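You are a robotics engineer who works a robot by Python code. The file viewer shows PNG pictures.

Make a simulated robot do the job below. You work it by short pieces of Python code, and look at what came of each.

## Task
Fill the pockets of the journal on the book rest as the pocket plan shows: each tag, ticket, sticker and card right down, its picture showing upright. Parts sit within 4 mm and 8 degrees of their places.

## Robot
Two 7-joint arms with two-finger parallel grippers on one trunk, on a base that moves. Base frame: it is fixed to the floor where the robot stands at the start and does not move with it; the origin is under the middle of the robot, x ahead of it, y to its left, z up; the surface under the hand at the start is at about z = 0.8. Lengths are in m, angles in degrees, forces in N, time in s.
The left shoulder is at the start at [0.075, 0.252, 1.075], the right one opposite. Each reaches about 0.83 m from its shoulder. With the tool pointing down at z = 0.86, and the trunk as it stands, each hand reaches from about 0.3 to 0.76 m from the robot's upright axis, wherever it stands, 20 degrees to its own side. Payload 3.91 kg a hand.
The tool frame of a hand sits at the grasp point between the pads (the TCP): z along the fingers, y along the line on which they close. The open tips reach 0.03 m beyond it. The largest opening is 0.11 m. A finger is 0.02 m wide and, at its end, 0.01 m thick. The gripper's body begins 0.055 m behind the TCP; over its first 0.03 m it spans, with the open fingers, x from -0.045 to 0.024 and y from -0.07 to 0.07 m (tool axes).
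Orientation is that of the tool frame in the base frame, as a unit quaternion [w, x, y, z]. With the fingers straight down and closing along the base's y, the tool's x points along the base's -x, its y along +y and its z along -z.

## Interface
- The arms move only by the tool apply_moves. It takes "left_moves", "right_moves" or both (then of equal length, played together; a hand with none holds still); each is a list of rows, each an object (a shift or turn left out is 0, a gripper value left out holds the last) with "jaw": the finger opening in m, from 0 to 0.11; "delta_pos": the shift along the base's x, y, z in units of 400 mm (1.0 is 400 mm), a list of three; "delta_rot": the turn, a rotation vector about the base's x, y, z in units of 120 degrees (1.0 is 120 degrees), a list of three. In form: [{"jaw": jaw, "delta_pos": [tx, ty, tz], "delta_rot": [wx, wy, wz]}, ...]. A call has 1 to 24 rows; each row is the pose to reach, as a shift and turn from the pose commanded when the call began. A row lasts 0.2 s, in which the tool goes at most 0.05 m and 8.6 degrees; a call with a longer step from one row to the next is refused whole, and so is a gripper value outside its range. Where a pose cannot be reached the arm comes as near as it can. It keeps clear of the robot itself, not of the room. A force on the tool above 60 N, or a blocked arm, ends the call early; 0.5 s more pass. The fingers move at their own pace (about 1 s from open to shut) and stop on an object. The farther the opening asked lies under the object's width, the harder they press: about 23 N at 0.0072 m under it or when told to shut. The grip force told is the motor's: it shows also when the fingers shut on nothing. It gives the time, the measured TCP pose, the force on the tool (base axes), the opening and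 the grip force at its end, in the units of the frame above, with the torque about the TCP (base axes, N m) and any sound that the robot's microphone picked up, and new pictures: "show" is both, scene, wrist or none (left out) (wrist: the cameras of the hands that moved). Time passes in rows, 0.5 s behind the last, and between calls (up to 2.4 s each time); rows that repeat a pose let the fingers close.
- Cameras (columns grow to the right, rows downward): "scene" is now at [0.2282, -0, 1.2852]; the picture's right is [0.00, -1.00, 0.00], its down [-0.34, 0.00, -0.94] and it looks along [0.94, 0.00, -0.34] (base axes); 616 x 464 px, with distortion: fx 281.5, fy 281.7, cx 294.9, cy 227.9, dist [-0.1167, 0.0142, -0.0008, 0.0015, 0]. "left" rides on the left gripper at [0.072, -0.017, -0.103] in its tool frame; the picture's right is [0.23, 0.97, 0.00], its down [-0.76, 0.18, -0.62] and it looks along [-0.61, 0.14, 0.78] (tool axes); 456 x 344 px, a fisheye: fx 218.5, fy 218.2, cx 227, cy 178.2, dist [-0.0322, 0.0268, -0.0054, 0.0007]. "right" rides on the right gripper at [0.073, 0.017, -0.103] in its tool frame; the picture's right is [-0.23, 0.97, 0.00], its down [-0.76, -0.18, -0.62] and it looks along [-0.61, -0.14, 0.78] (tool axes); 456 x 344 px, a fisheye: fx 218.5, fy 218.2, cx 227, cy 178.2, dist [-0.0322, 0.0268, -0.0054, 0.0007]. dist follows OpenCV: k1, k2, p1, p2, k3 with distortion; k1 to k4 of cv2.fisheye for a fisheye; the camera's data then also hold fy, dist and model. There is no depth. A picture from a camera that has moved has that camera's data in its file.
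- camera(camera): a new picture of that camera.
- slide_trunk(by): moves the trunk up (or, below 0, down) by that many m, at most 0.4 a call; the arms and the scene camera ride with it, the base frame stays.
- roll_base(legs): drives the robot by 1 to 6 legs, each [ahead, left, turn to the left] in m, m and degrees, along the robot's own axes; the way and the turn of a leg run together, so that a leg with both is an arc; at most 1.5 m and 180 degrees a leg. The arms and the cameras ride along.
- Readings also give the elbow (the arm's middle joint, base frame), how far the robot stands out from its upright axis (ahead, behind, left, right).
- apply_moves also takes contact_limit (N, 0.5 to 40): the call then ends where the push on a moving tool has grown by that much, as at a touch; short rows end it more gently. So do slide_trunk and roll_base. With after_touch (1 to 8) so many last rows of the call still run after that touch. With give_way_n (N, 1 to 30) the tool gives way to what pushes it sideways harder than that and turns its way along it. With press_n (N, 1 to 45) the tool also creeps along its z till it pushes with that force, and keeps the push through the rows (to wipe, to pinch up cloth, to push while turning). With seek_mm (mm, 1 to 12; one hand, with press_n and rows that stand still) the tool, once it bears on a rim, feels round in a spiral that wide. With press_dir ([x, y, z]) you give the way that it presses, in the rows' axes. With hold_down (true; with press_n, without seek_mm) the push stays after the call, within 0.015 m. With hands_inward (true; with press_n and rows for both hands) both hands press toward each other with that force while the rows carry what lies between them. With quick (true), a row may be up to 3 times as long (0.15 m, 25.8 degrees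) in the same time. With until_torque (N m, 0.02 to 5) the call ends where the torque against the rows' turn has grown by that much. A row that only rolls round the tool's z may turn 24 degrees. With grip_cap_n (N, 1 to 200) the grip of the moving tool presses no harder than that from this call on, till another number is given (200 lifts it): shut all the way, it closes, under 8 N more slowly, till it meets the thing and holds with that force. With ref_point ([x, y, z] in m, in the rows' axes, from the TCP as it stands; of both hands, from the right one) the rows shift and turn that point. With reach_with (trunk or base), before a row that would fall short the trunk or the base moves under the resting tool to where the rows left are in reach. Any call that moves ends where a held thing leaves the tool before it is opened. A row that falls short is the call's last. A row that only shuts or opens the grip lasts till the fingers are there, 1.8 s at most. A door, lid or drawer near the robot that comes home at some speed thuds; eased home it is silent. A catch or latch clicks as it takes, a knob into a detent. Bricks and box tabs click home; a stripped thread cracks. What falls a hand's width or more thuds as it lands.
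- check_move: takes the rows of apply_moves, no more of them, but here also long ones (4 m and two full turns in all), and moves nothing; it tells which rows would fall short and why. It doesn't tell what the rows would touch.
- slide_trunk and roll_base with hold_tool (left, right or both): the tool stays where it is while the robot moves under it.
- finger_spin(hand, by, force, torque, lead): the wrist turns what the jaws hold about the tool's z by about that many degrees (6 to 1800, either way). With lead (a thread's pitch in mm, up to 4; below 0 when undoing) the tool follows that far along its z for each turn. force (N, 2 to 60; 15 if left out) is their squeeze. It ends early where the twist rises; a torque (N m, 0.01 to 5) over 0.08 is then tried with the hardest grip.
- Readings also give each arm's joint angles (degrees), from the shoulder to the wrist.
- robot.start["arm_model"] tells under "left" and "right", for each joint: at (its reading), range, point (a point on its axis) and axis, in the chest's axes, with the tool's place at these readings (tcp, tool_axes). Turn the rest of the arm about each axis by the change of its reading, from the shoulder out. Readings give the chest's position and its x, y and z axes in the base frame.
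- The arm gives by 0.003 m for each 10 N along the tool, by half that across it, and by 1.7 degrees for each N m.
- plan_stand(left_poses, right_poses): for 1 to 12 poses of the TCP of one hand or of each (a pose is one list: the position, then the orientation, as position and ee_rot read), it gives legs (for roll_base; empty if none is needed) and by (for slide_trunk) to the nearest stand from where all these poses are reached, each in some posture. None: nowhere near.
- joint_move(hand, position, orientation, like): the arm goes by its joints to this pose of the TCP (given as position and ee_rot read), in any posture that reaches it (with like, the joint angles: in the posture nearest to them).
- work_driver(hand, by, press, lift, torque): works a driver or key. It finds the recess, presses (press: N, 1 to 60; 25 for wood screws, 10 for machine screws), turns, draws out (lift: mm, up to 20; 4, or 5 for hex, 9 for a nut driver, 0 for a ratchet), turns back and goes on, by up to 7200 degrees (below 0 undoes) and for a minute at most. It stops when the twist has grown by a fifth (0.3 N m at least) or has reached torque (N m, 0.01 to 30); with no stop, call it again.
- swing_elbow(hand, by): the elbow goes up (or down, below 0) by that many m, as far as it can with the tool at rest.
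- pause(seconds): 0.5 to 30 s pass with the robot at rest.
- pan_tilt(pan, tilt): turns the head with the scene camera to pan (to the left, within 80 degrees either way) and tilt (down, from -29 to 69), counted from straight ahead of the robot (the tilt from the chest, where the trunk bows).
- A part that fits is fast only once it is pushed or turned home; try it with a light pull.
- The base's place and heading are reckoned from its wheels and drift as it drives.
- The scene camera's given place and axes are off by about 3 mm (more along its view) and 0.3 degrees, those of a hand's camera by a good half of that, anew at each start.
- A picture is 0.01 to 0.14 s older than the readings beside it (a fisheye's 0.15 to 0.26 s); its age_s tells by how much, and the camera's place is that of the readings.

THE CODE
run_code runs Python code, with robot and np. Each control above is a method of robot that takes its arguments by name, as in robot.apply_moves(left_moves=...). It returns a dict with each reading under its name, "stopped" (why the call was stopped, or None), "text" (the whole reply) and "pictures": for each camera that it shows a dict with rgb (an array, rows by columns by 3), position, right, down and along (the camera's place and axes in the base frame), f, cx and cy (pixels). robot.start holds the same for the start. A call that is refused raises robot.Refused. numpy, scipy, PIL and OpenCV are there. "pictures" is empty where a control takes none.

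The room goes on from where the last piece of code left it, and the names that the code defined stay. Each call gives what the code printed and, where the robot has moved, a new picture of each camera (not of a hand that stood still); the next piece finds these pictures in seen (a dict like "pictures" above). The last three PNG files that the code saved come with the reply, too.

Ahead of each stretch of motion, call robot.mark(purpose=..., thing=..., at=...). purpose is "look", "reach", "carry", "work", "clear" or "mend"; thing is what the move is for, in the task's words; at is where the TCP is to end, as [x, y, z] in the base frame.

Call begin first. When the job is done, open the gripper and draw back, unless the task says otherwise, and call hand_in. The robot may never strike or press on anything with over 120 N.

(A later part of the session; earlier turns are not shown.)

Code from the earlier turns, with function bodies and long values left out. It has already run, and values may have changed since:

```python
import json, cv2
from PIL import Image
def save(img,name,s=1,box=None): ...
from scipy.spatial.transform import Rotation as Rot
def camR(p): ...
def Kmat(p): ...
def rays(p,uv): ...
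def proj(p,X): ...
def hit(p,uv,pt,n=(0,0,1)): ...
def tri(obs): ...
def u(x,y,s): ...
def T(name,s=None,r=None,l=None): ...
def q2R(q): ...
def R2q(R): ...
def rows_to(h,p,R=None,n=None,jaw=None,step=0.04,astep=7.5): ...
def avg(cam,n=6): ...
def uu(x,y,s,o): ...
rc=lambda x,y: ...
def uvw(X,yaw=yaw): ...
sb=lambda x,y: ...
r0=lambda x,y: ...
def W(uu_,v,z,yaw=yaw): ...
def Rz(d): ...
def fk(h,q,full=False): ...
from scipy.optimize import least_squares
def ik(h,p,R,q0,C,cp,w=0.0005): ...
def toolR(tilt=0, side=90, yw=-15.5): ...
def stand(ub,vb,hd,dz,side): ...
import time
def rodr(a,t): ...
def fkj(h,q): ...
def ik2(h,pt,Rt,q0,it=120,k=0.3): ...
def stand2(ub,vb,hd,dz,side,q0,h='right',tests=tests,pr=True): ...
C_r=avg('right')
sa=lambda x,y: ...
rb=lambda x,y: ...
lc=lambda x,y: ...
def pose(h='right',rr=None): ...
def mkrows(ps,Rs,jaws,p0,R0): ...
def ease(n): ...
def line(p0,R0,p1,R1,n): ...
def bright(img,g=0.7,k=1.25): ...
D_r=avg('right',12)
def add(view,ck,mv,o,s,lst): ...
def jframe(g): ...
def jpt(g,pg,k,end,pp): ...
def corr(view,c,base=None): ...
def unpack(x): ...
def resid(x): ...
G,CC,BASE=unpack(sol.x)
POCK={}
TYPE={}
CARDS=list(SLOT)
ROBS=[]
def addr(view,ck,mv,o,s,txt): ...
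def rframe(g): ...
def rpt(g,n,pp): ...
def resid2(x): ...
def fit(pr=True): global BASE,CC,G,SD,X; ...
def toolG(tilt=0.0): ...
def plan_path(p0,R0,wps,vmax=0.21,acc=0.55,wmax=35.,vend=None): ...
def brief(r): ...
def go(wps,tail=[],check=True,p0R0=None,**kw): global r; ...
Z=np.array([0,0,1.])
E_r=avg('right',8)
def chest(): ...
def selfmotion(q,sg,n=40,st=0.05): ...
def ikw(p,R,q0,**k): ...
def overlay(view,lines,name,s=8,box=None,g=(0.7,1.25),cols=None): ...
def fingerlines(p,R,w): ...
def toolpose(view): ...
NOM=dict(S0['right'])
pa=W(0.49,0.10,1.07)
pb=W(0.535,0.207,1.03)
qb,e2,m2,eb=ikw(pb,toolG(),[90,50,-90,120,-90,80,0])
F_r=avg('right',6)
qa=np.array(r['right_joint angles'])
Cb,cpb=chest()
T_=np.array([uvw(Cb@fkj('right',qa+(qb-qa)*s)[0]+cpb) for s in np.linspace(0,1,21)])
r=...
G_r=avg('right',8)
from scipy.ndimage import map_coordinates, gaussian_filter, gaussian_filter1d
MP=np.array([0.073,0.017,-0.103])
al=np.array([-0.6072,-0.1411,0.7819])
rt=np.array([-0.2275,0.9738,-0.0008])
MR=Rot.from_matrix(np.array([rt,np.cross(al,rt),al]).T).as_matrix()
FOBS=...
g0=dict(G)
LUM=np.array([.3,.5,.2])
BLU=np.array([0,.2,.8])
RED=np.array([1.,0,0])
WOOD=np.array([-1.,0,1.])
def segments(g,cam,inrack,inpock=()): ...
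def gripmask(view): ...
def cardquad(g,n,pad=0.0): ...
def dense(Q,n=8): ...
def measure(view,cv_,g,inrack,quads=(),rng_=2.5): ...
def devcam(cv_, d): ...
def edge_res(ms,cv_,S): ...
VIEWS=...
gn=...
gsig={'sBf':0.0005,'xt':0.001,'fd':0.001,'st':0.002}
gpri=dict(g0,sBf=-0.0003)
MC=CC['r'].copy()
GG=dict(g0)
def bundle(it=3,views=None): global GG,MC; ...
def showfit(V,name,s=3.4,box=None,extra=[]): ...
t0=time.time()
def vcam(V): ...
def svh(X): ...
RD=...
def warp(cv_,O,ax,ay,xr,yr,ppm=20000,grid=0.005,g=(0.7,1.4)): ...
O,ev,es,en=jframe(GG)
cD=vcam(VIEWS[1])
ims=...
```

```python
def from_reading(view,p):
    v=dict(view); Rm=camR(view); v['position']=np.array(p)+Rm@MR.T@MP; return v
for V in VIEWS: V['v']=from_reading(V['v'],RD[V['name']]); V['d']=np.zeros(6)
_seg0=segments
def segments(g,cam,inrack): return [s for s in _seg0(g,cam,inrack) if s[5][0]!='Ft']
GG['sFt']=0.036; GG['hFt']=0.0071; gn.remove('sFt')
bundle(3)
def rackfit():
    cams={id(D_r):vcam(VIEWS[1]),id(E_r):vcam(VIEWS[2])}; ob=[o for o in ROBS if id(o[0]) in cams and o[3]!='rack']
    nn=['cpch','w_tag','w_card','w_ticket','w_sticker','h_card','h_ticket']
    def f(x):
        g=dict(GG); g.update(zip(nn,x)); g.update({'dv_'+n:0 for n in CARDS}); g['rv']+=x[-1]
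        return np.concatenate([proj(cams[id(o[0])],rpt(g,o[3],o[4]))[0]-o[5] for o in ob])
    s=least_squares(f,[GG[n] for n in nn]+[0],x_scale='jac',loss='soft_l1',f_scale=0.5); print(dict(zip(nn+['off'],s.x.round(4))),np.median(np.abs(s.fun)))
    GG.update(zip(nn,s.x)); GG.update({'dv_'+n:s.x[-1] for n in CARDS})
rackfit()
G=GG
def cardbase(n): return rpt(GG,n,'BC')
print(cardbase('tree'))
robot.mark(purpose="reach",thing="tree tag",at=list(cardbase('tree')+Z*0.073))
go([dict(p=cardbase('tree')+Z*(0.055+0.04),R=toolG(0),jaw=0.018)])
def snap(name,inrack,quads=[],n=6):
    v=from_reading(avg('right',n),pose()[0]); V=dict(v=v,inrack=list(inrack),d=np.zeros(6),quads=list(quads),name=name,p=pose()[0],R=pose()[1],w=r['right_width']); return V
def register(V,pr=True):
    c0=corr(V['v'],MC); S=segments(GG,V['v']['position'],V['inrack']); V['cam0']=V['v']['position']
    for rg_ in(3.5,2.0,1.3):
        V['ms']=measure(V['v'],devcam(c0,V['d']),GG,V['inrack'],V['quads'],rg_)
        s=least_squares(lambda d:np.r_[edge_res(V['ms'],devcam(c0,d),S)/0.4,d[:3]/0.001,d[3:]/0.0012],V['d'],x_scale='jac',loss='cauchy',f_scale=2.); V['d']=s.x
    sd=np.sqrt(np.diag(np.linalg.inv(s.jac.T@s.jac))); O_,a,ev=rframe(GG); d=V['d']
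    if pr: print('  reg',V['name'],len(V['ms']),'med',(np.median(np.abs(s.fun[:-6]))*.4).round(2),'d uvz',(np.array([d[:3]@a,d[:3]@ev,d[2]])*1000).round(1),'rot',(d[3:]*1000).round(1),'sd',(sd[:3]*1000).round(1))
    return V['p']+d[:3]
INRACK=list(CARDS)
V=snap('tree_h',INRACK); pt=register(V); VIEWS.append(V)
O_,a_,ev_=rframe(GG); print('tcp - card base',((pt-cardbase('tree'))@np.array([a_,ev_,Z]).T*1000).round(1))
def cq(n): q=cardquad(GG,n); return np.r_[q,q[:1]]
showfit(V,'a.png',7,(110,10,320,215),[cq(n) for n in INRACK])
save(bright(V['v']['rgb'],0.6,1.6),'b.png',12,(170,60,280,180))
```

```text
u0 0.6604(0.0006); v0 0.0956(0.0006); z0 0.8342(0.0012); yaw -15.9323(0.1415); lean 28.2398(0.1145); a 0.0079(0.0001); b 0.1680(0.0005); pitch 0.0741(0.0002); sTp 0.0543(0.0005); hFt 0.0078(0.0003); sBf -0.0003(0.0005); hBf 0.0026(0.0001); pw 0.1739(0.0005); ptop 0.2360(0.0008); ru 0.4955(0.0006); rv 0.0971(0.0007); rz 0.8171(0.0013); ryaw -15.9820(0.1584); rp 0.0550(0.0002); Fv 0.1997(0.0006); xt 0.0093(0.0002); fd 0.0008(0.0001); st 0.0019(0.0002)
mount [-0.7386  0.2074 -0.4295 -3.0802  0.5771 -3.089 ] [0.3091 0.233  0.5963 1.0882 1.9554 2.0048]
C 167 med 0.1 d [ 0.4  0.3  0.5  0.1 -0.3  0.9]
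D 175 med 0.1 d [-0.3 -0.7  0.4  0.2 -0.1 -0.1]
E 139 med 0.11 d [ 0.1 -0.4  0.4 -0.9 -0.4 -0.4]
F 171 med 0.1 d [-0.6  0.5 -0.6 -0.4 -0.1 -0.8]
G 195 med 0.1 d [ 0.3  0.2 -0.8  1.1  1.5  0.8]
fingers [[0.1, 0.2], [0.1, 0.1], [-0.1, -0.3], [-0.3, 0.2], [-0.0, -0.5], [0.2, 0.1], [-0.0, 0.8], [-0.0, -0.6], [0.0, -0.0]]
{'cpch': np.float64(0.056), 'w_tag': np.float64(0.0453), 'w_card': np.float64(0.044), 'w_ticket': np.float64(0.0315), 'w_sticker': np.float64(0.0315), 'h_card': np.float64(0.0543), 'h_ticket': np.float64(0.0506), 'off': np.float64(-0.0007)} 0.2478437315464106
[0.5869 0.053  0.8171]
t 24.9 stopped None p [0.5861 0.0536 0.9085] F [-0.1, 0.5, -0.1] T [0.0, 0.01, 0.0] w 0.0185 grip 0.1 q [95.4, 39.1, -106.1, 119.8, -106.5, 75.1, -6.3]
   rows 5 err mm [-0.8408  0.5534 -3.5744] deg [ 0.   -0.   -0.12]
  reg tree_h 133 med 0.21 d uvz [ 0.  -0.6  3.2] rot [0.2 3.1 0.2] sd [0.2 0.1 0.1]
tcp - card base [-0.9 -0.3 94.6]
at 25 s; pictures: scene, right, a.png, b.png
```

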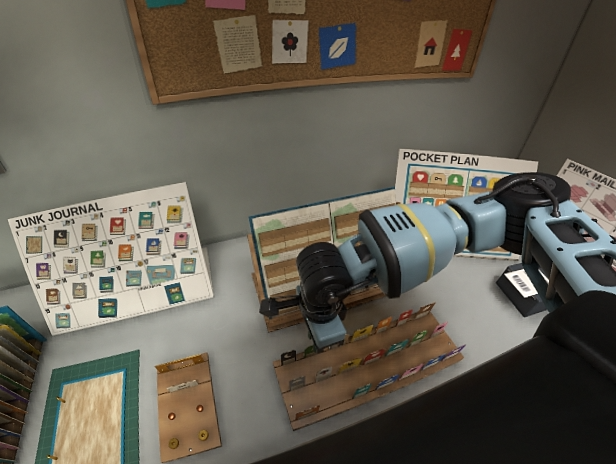

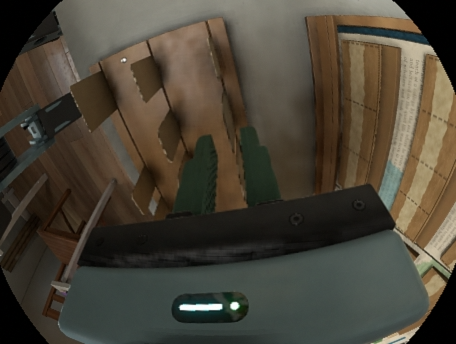

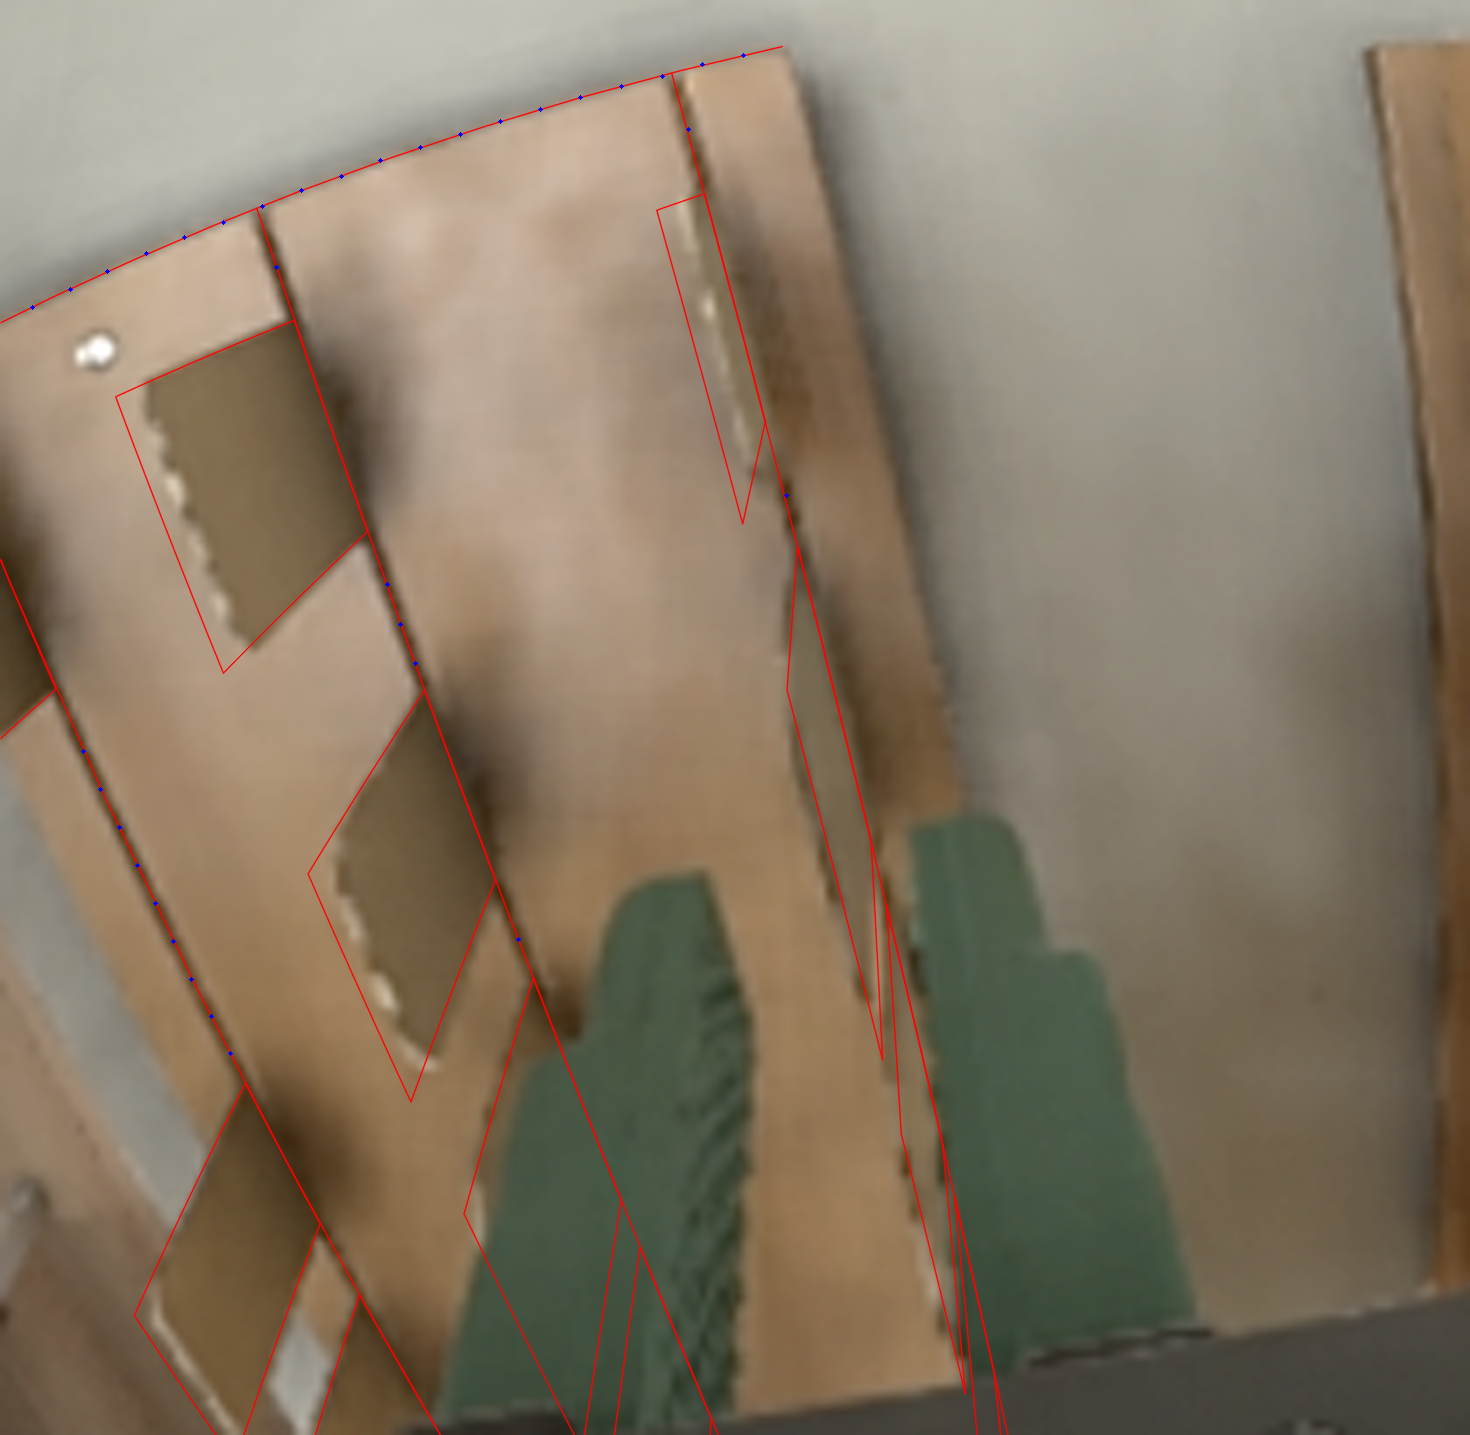

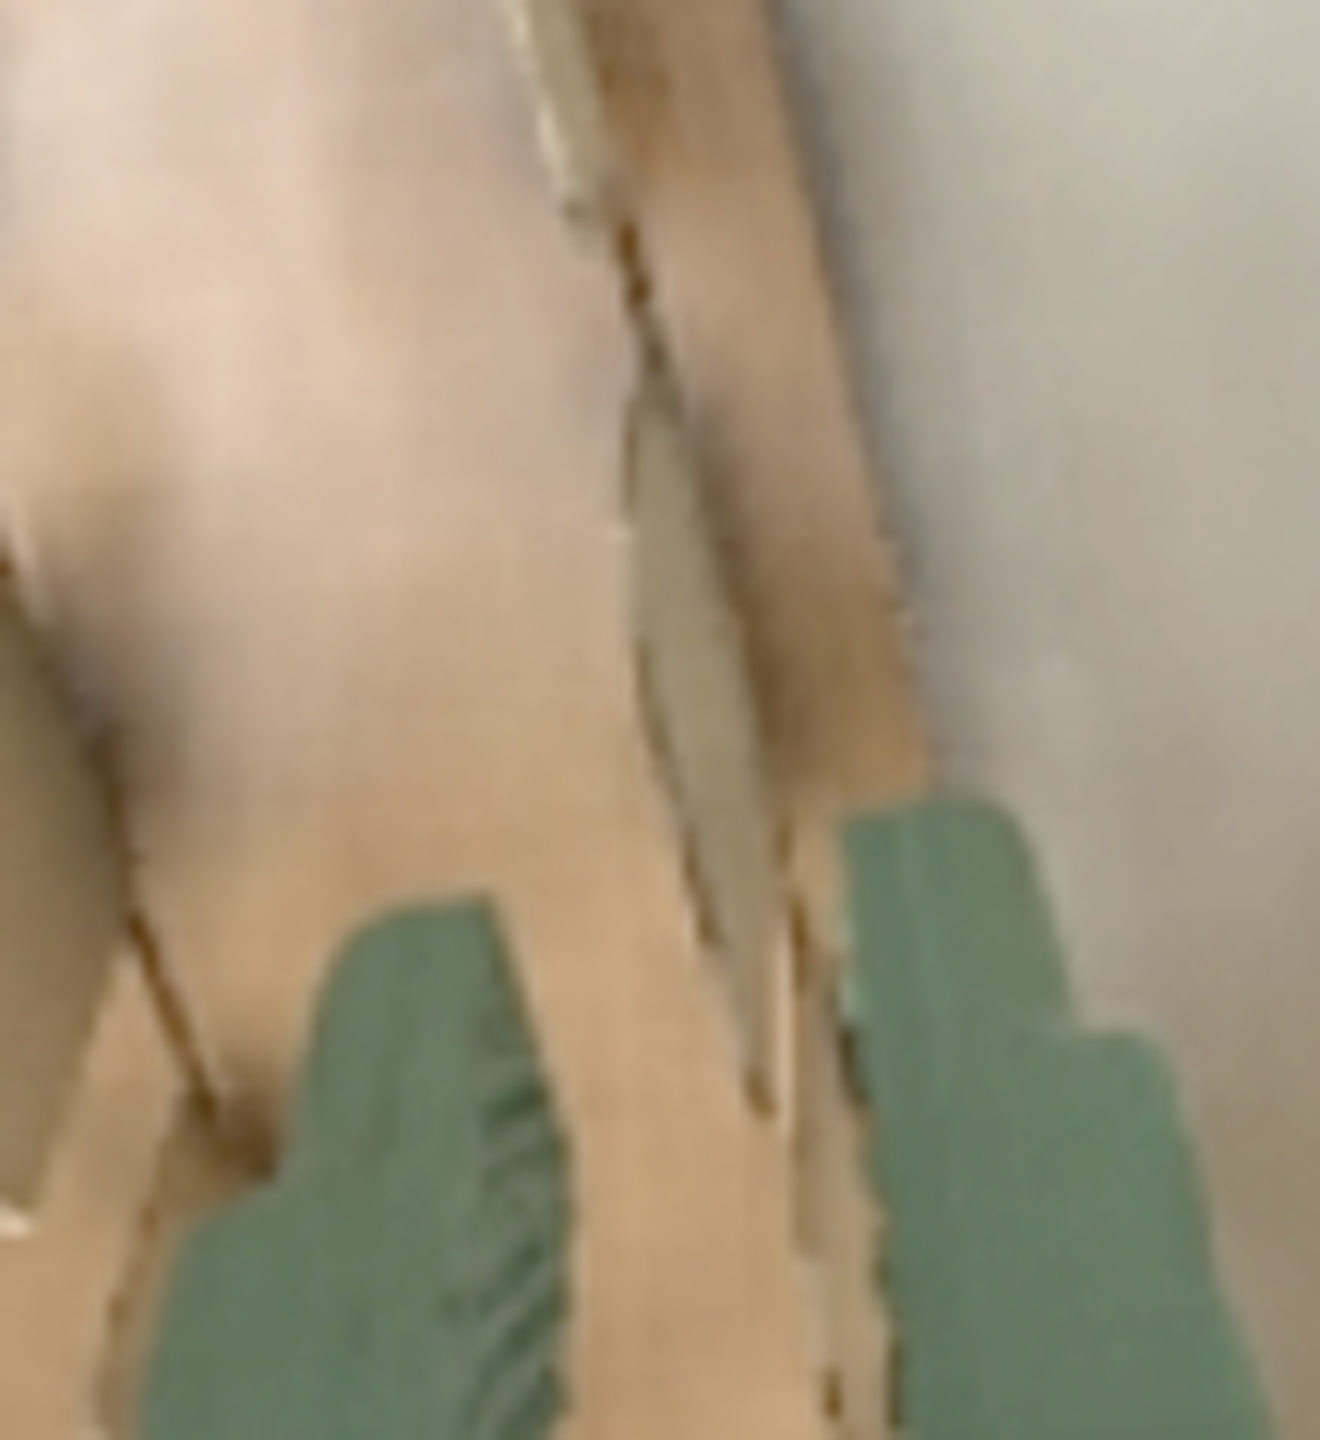

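```python
O_,a_,ev_=rframe(GG)
Image.fromarray(np.vstack([warp(vcam(V),O_+a_*(1-j)*GG['rp'],-ev_,Z,(-0.2,0.0),(-0.005,0.065),7500,0.01,(0.6,1.6)) for V,j in((VIEWS[-1],1),(VIEWS[1],0),(VIEWS[1],1))])).save('a.png')
EST=[pt.copy(),toolG(0)]
def go2(wps,tail=[],check=True,segs=None,**kw):
    """segs: list of (wps, tail jaws), played one after another in one call"""
    global r,EST
    p0,R0=EST; pk={k:kw.pop(k) for k in('vmax','acc') if k in kw}; PS,RS_,JS=[],[],[]; p,R=p0,R0
    for w,t in (segs or [(wps,tail)]):
        if w:
            ps,Rs,js=plan_path(p,R,w,**pk); PS+=ps; RS_+=Rs; JS+=js; p,R=np.array(w[-1]['p']),w[-1]['R']
        for j in t: PS.append(p); RS_.append(R); JS.append(j)
    rows=mkrows(PS,RS_,JS,p0,R0); assert len(rows)<=24,len(rows)
    if check:
        t=robot.check_move(right_moves=rows)['text']
        if 'every row is in reach' not in t: print(t); raise RuntimeError('reach')
    before=pose()[0]
    r=robot.apply_moves(right_moves=rows,**kw); brief(r)
    if r['stopped'] or 'cut short' in r: EST=[p0+pose()[0]-before,pose()[1]]
    else: EST=[p.copy(),R]
    print('   rows',len(rows),'reading-est mm',((pose()[0]-EST[0])*1000).round(1),'deg',np.degrees((pose()[1]*R.inv()).as_rotvec()).round(2))
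    return r
HT={'tag':0.056,'card':0.054,'ticket':0.051,'sticker':0.051}; GRIP=0.011
def grasp_p(n): return cardbase(n)+Z*(HT[TYPE[n]]-GRIP+0.03)
go2([dict(p=grasp_p('tree'),R=toolG(0),jaw=0.018,v=0.06)],tail=[0.0,0.0,0.0])
def snap(name,inrack,quads=[],n=6):
    v=from_reading(avg('right',n),EST[0]); return dict(v=v,inrack=list(inrack),d=np.zeros(6),quads=list(quads),name=name,p=EST[0].copy(),R=EST[1],w=r['right_width'])
V=snap('tree_g',INRACK); pt=register(V); VIEWS.append(V)
save(bright(V['v']['rgb'],0.6,1.6),'b.png',10,(165,60,290,200))
```

```text
t 26.6 stopped None p [0.5885 0.0537 0.8912] F [-0.1, -0.4, -1.3] T [0.0, 0.03, -0.02] w 0.0 grip 20.4 q [93.4, 38.6, -107.0, 117.9, -108.5, 73.7, -7.3]
   rows 5 reading-est mm [ 1.6  0.7 -0.9] deg [-0.07  0.09  0.29]
  reg tree_g 122 med 0.13 d uvz [ 0.8 -0.5 -0.2] rot [-1.3  1.2 -0. ] sd [0.1 0.1 0.1]
at 27 s; pictures: scene, right, a.png, b.png
```

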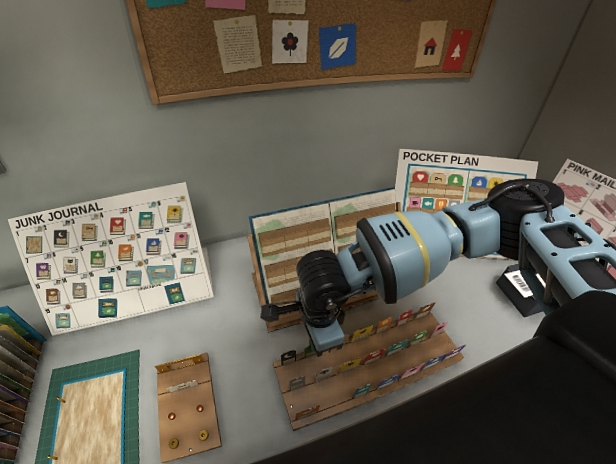

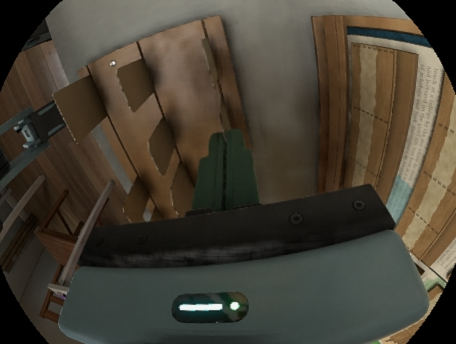

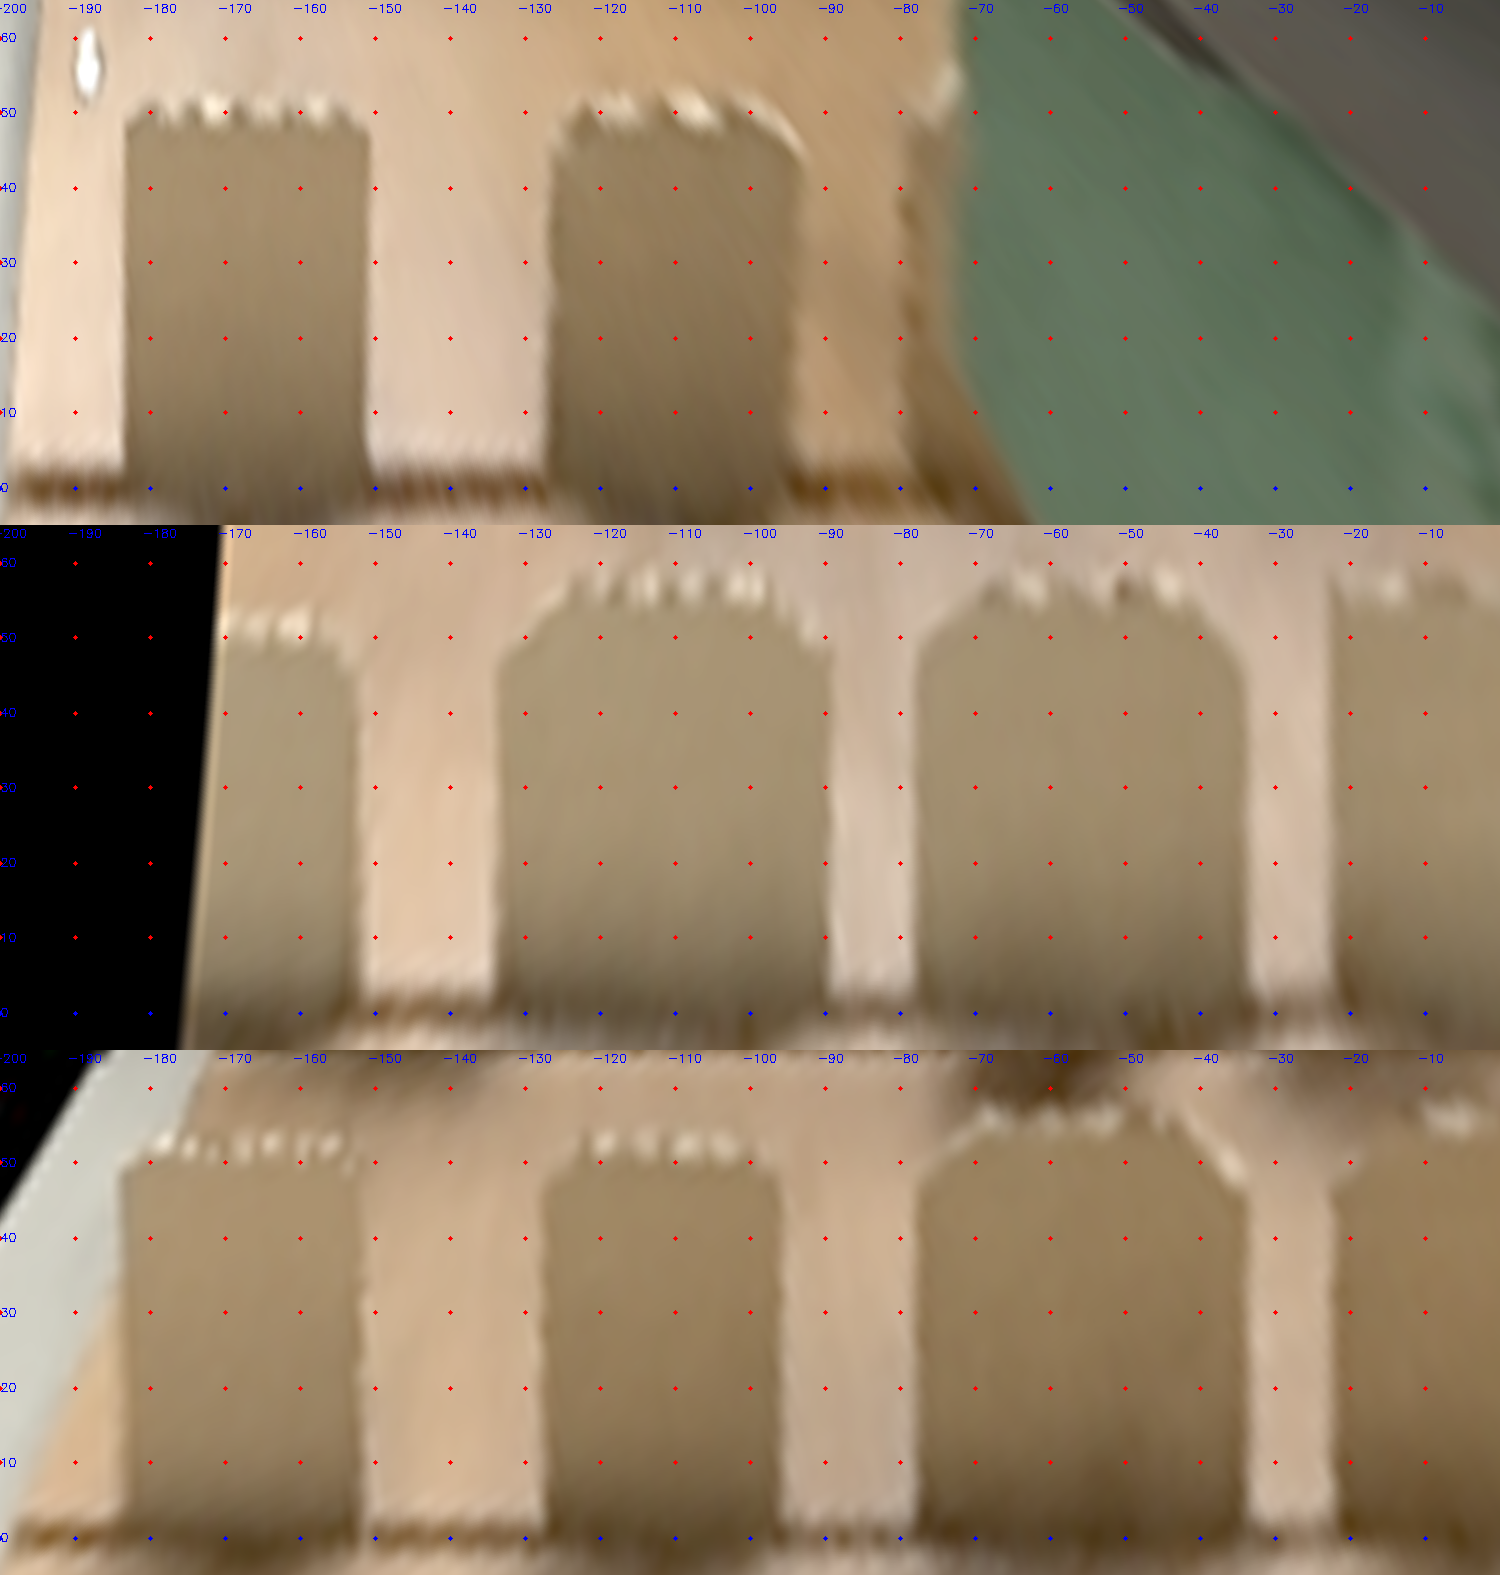

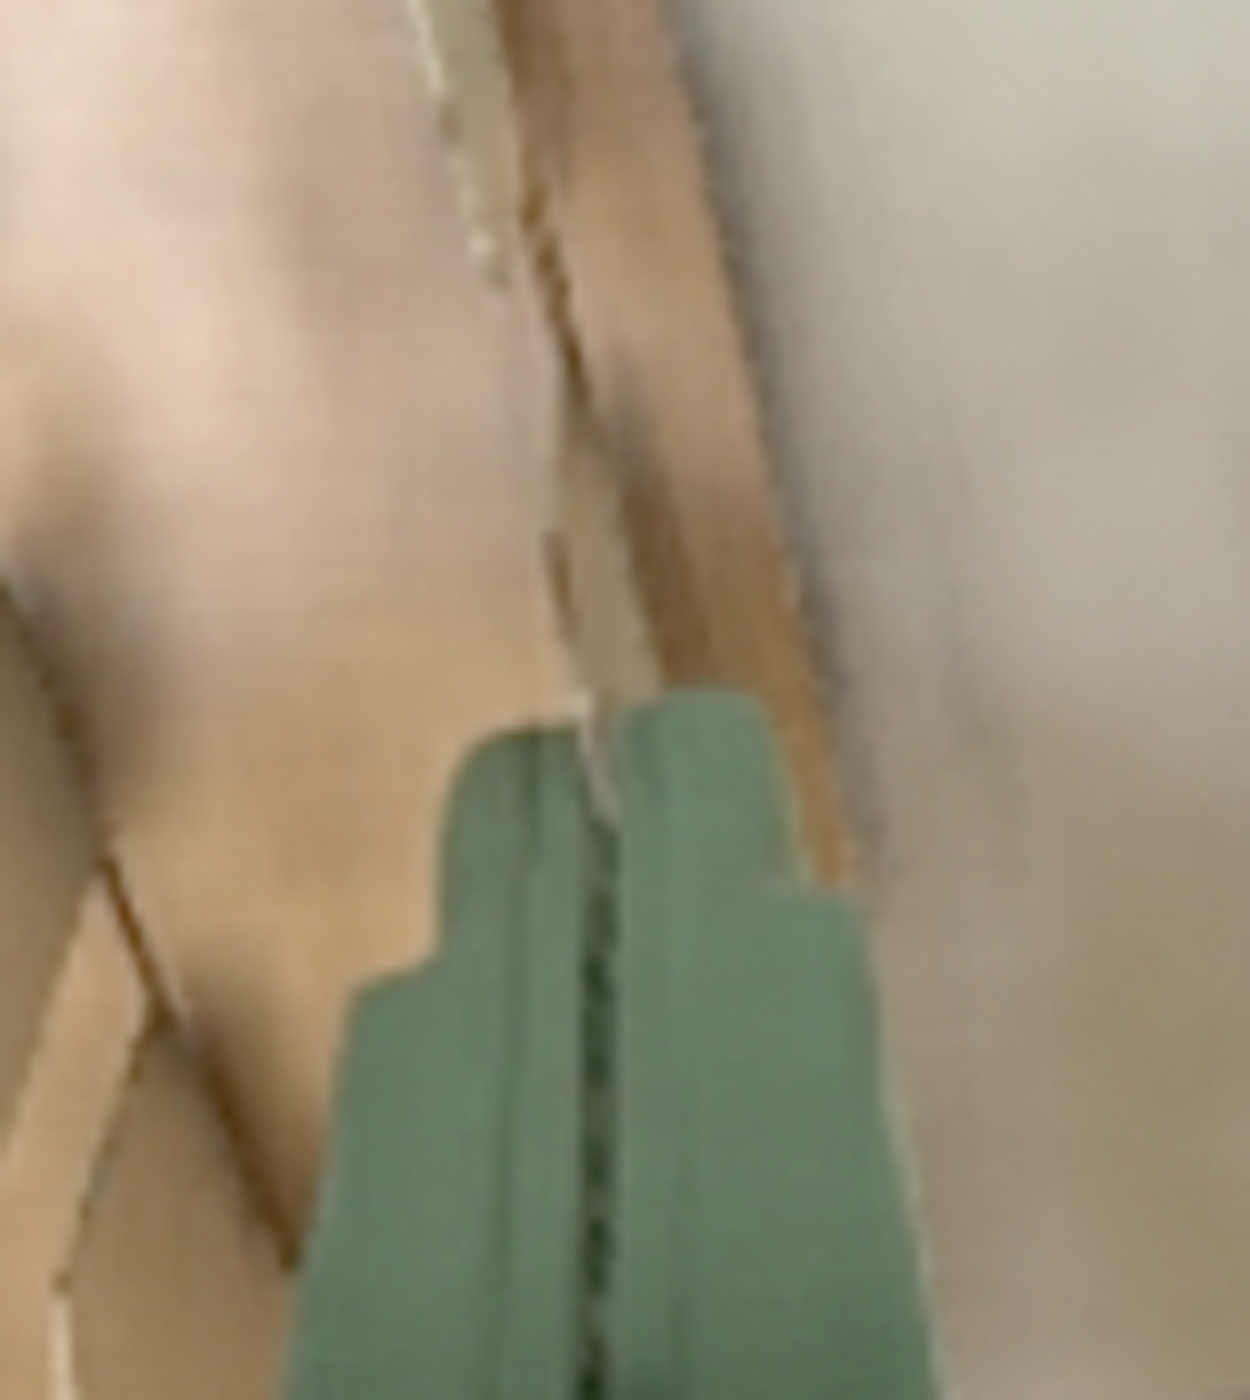

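```python
nc=corr(NOM,MC)
for nm,p in [('tip outer',uu(770,720,10,(165,60))),('step in',uu(805,885,10,(165,60))),('step out',uu(865,905,10,(165,60))),('mid',uu(890,1130,10,(165,60))),('low',uu(935,1400,10,(165,60))),('base',uu(1155,880,10,(165,110)))]:
    print(nm,hit(nc,p,np.array([0.0095,0,0]),(1,0,0))[0])
for nm,p in [('rail +',u(1262,628,3.4)),('rail -',u(325,772,3.4)),('rail+ top',u(1345,770,3.4)),('rail- top',u(265,895,3.4)),('blue+',u(1460,1030,3.4)),('blue-',u(200,1095,3.4))]:
    print(nm,hit(nc,p,np.array([0,0,-0.055]),(0,0,1))[0],hit(nc,p,np.array([0.024,0,0]),(1,0,0))[0])
HT.update(tag=0.056,card=0.0555,ticket=0.0517,sticker=0.0517)
RAMP=np.radians(7.2)
def hand_profile(w=0.004):
    P=np.array([(w/2,0.03),(w/2+.011,0.03),(w/2+.011,0.005),(w/2+.017,0.003),(w/2+.02,-0.03),(w/2+.022,-0.055),(0.058,-0.055),(0.062,-0.075),(0.064,-0.11),(0.04,-0.115),(0.04,-0.16),(0.045,-0.24)])
    return np.concatenate([np.linspace(P[i],P[i+1],25) for i in range(len(P)-1)])
def book_profile(cards=True):
    P=[(0,0)]
    for k in range(3):
        s=k*GG['pitch']; P+=[(s,0),(s,.003),(s+.038,.0077),(s+.04,.0095),(s+.04,.006)]
        P+=[(s+.0715,.0105),(s+.0715,0)] if cards and k in cards else [(s+.0535,.0068),(s+.0545,0)]
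    P+=[(0.24,0),(0.24,-0.015),(0.2,-0.03)]
    P=np.array(P); return np.concatenate([np.linspace(P[i],P[i+1],40) for i in range(len(P)-1)])
from scipy.spatial import cKDTree
def clearance(k,phi,sb,Lf,w=0.004,cards=()):
    phi=np.radians(phi); b=np.array([k*GG['pitch']+sb,sb*np.tan(RAMP)+0.0005]); up=np.array([np.cos(phi),np.sin(phi)]); y=np.array([np.sin(phi),-np.cos(phi)])
    H=hand_profile(w); Q=b+np.outer(Lf+0.03-H[:,1],up)+np.outer(H[:,0],y); B=book_profile(cards); d,i=cKDTree(B).query(Q)
    inside=(Q[:,0]<0.24)&(Q[:,1]<np.interp(Q[:,0],B[:-80,0],B[:-80,1]))&(Q[:,1]>-0.03); d=np.where(inside,-d,d); m=d.argmin(); return round(d[m]*1000,1),H[m].round(3).tolist()
for k in range(3):
    for Lf in(0.055,0.059):
        print('row',k,Lf,[(phi,clearance(k,phi,0.034,Lf,cards=[c for c in range(3) if c>k])[0],clearance(k,phi,0.034,Lf)[0]) for phi in(12,14,16,18,20,22,24,26,28)])
```

```text
tip outer [0.0095 0.0112 0.0237]
step in [0.0095 0.012  0.0024]
step out [ 0.0095  0.0151 -0.0009]
mid [ 0.0095  0.0145 -0.0212]
low [ 0.0095  0.0147 -0.0396]
base [ 0.0095  0.0237 -0.0407]
rail + [ 0.0215  0.0556 -0.055 ] [ 0.024   0.0537 -0.0573]
rail - [ 0.0222 -0.053  -0.055 ] [ 0.024  -0.0505 -0.0567]
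rail+ top [-0.0119  0.0802 -0.055 ] [ 0.024   0.0533 -0.0754]
rail- top [-0.0094 -0.0977 -0.055 ] [ 0.024  -0.0516 -0.0746]
blue+ [-0.5188  0.4517 -0.055 ] [ 0.024   0.0525 -0.0994]
blue- [-0.4157 -0.647  -0.055 ] [ 0.024  -0.0505 -0.0986]
row 0 0.055 [(12, np.float64(-22.8), np.float64(-22.8)), (14, np.float64(-21.5), np.float64(-21.5)), (16, np.float64(-18.7), np.float64(-18.7)), (18, np.float64(-13.5), np.float64(-13.5)), (20, np.float64(-8.3), np.float64(-8.3)), (22, np.float64(-3.7), np.float64(-3.7)), (24, np.float64(0.0), np.float64(0.0)), (26, np.float64(5.1), np.float64(5.1)), (28, np.float64(10.4), np.float64(10.4))]
row 0 0.059 [(12, np.float64(-20.9), np.float64(-20.9)), (14, np.float64(-19.9), np.float64(-19.9)), (16, np.float64(-17.9), np.float64(-17.3)), (18, np.float64(-12.3), np.float64(-11.9)), (20, np.float64(-6.5), np.float64(-6.5)), (22, np.float64(-1.2), np.float64(-1.1)), (24, np.float64(1.3), np.float64(1.3)), (26, np.float64(6.3), np.float64(6.3)), (28, np.float64(11.7), np.float64(11.7))]
row 1 0.055 [(12, np.float64(-3.8), np.float64(-3.0)), (14, np.float64(-0.5), np.float64(-0.1)), (16, np.float64(2.4), np.float64(2.4)), (18, np.float64(4.4), np.float64(4.4)), (20, np.float64(6.4), np.float64(6.4)), (22, np.float64(8.3), np.float64(8.3)), (24, np.float64(10.3), np.float64(10.3)), (26, np.float64(12.3), np.float64(12.3)), (28, np.float64(14.2), np.float64(14.2))]
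row 1 0.059 [(12, np.float64(-3.5), np.float64(-2.4)), (14, np.float64(0.1), np.float64(0.7)), (16, np.float64(3.0), np.float64(3.0)), (18, np.float64(5.2), np.float64(5.2)), (20, np.float64(7.3), np.float64(7.3)), (22, np.float64(9.4), np.float64(9.4)), (24, np.float64(11.5), np.float64(11.5)), (26, np.float64(13.6), np.float64(13.6)), (28, np.float64(15.7), np.float64(15.7))]
row 2 0.055 [(12, np.float64(3.5), np.float64(3.5)), (14, np.float64(5.5), np.float64(5.5)), (16, np.float64(7.5), np.float64(7.5)), (18, np.float64(9.4), np.float64(9.4)), (20, np.float64(11.4), np.float64(11.4)), (22, np.float64(13.3), np.float64(13.3)), (24, np.float64(15.3), np.float64(15.3)), (26, np.float64(17.2), np.float64(17.2)), (28, np.float64(19.1), np.float64(19.1))]
row 2 0.059 [(12, np.float64(5.1), np.float64(5.1)), (14, np.float64(7.0), np.float64(7.0)), (16, np.float64(8.9), np.float64(8.9)), (18, np.float64(10.9), np.float64(10.9)), (20, np.float64(12.9), np.float64(12.9)), (22, np.float64(15.0), np.float64(15.0)), (24, np.float64(17.0), np.float64(17.0)), (26, np.float64(19.0), np.float64(19.0)), (28, np.float64(21.0), np.float64(21.0))]
at 27 s; pictures: none, as the robot has not moved
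```

```python
def hand_profile(w=0.004):
    P=np.array([(w/2,0.03),(w/2+.011,0.03),(w/2+.011,0.005),(w/2+.016,0.003),(w/2+.017,-0.03),(w/2+.022,-0.055),(0.056,-0.055),(0.057,-0.075),(0.058,-0.11),(0.04,-0.115),(0.04,-0.16),(0.045,-0.24)])
    return np.concatenate([np.linspace(P[i],P[i+1],25) for i in range(len(P)-1)])
def pose_clear(p,R,w,Lf=None,cards=(0,1,2)):
    H=hand_profile(w); Q=svh(p+R.apply(np.c_[np.zeros(len(H)),H]))[:,[0,2]]; B=book_profile(cards); d,i=cKDTree(B).query(Q)
    inside=(Q[:,0]<0.24)&(Q[:,0]>0)&(Q[:,1]<np.interp(Q[:,0],B[:-80,0],B[:-80,1]))&(Q[:,1]>-0.03); return np.where(inside,-d,d).min()
def pocket_v(n):
    pg,k,f=POCK[n]; return pg*(GG['a']+GG['st']+(GG['b']-GG['a']-2*GG['st'])*f)
def ins_pose(n,sb,off,phi,Lf,dx=0.0):
    """card's bottom edge at sb along the pocket, its back 'off' clear of the ramp"""
    pg,k,f=POCK[n]; O,ev,es,en=jframe(GG); R=toolR(GG['lean']-phi,-90,GG['yaw'])
    b=O+ev*(pocket_v(n)-dx)+es*(k*GG['pitch']+sb)+en*(sb*np.tan(RAMP)+0.0005+off)
    return b-R.apply([0,0,Lf+0.03]),R
def preview(segs,w=0.004,cards=(0,1,2)):
    p,R=EST; out=[]
    for wp,t in segs:
        if wp:
            ps,Rs,js=plan_path(p,R,wp); out+=[pose_clear(a,b,w,cards=cards) for a,b in zip(ps,Rs)]; p,R=np.array(wp[-1]['p']),wp[-1]['R']
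    return (np.array(out)*1000).round(1)
EST[0]=pt.copy()
O,ev,es,en=jframe(GG)
pp,Rp=ins_pose('tree',0.050,0.005,13,0.059)
wps=[dict(p=EST[0]+Z*0.05,R=toolG(0),rad=0.028,rad2=0.04,v=0.09),dict(p=pp+en*0.03+es*0.008,R=Rp,rad=0.05,rad2=0.02),dict(p=pp,R=Rp,v=0.08)]
print(preview([(wps,[])],cards=()))
robot.mark(purpose="carry",thing="tree tag",at=list(ins_pose('tree',0.033,0,13,0.059)[0]))
go2(wps); INRACK.remove('tree')
def heldquad(V,n,Lf=0.06,pad=0.002):
    w=GG['w_'+TYPE[n]]/2+pad; return V['p']+V['R'].apply([[w,0,0.019],[w,0,0.03+Lf+pad],[-w,0,0.03+Lf+pad],[-w,0,0.019]])
V=snap('tree_p',INRACK,n=10); V['quads']=[heldquad(V,'tree')]; pt=register(V); VIEWS.append(V)
showfit(V,'a.png',3.4)
save(bright(V['v']['rgb']),'b.png',12,(170,40,290,170))
```

```text
[100.7 104.9 107.  104.   91.2  77.8  69.7  59.8  53.7  47.2  42.2  31.3  22.4]
t 29.7 stopped None p [ 0.7754 -0.0782  1.1002] F [-1.1, 0.4, 0.7] T [-0.03, 0.0, 0.01] w 0.0 grip 20.6 q [110.2, 21.7, -94.5, 50.8, -76.2, 105.7, -59.9]
   rows 13 reading-est mm [ 0.9  1.  -0.1] deg [0.19 0.16 0.  ]
  reg tree_p 26 med 0.1 d uvz [1.  1.8 0.2] rot [ 0.5  0.1 -1.3] sd [0.3 0.7 0.8]
at 30 s; pictures: scene, right, a.png, b.png
```

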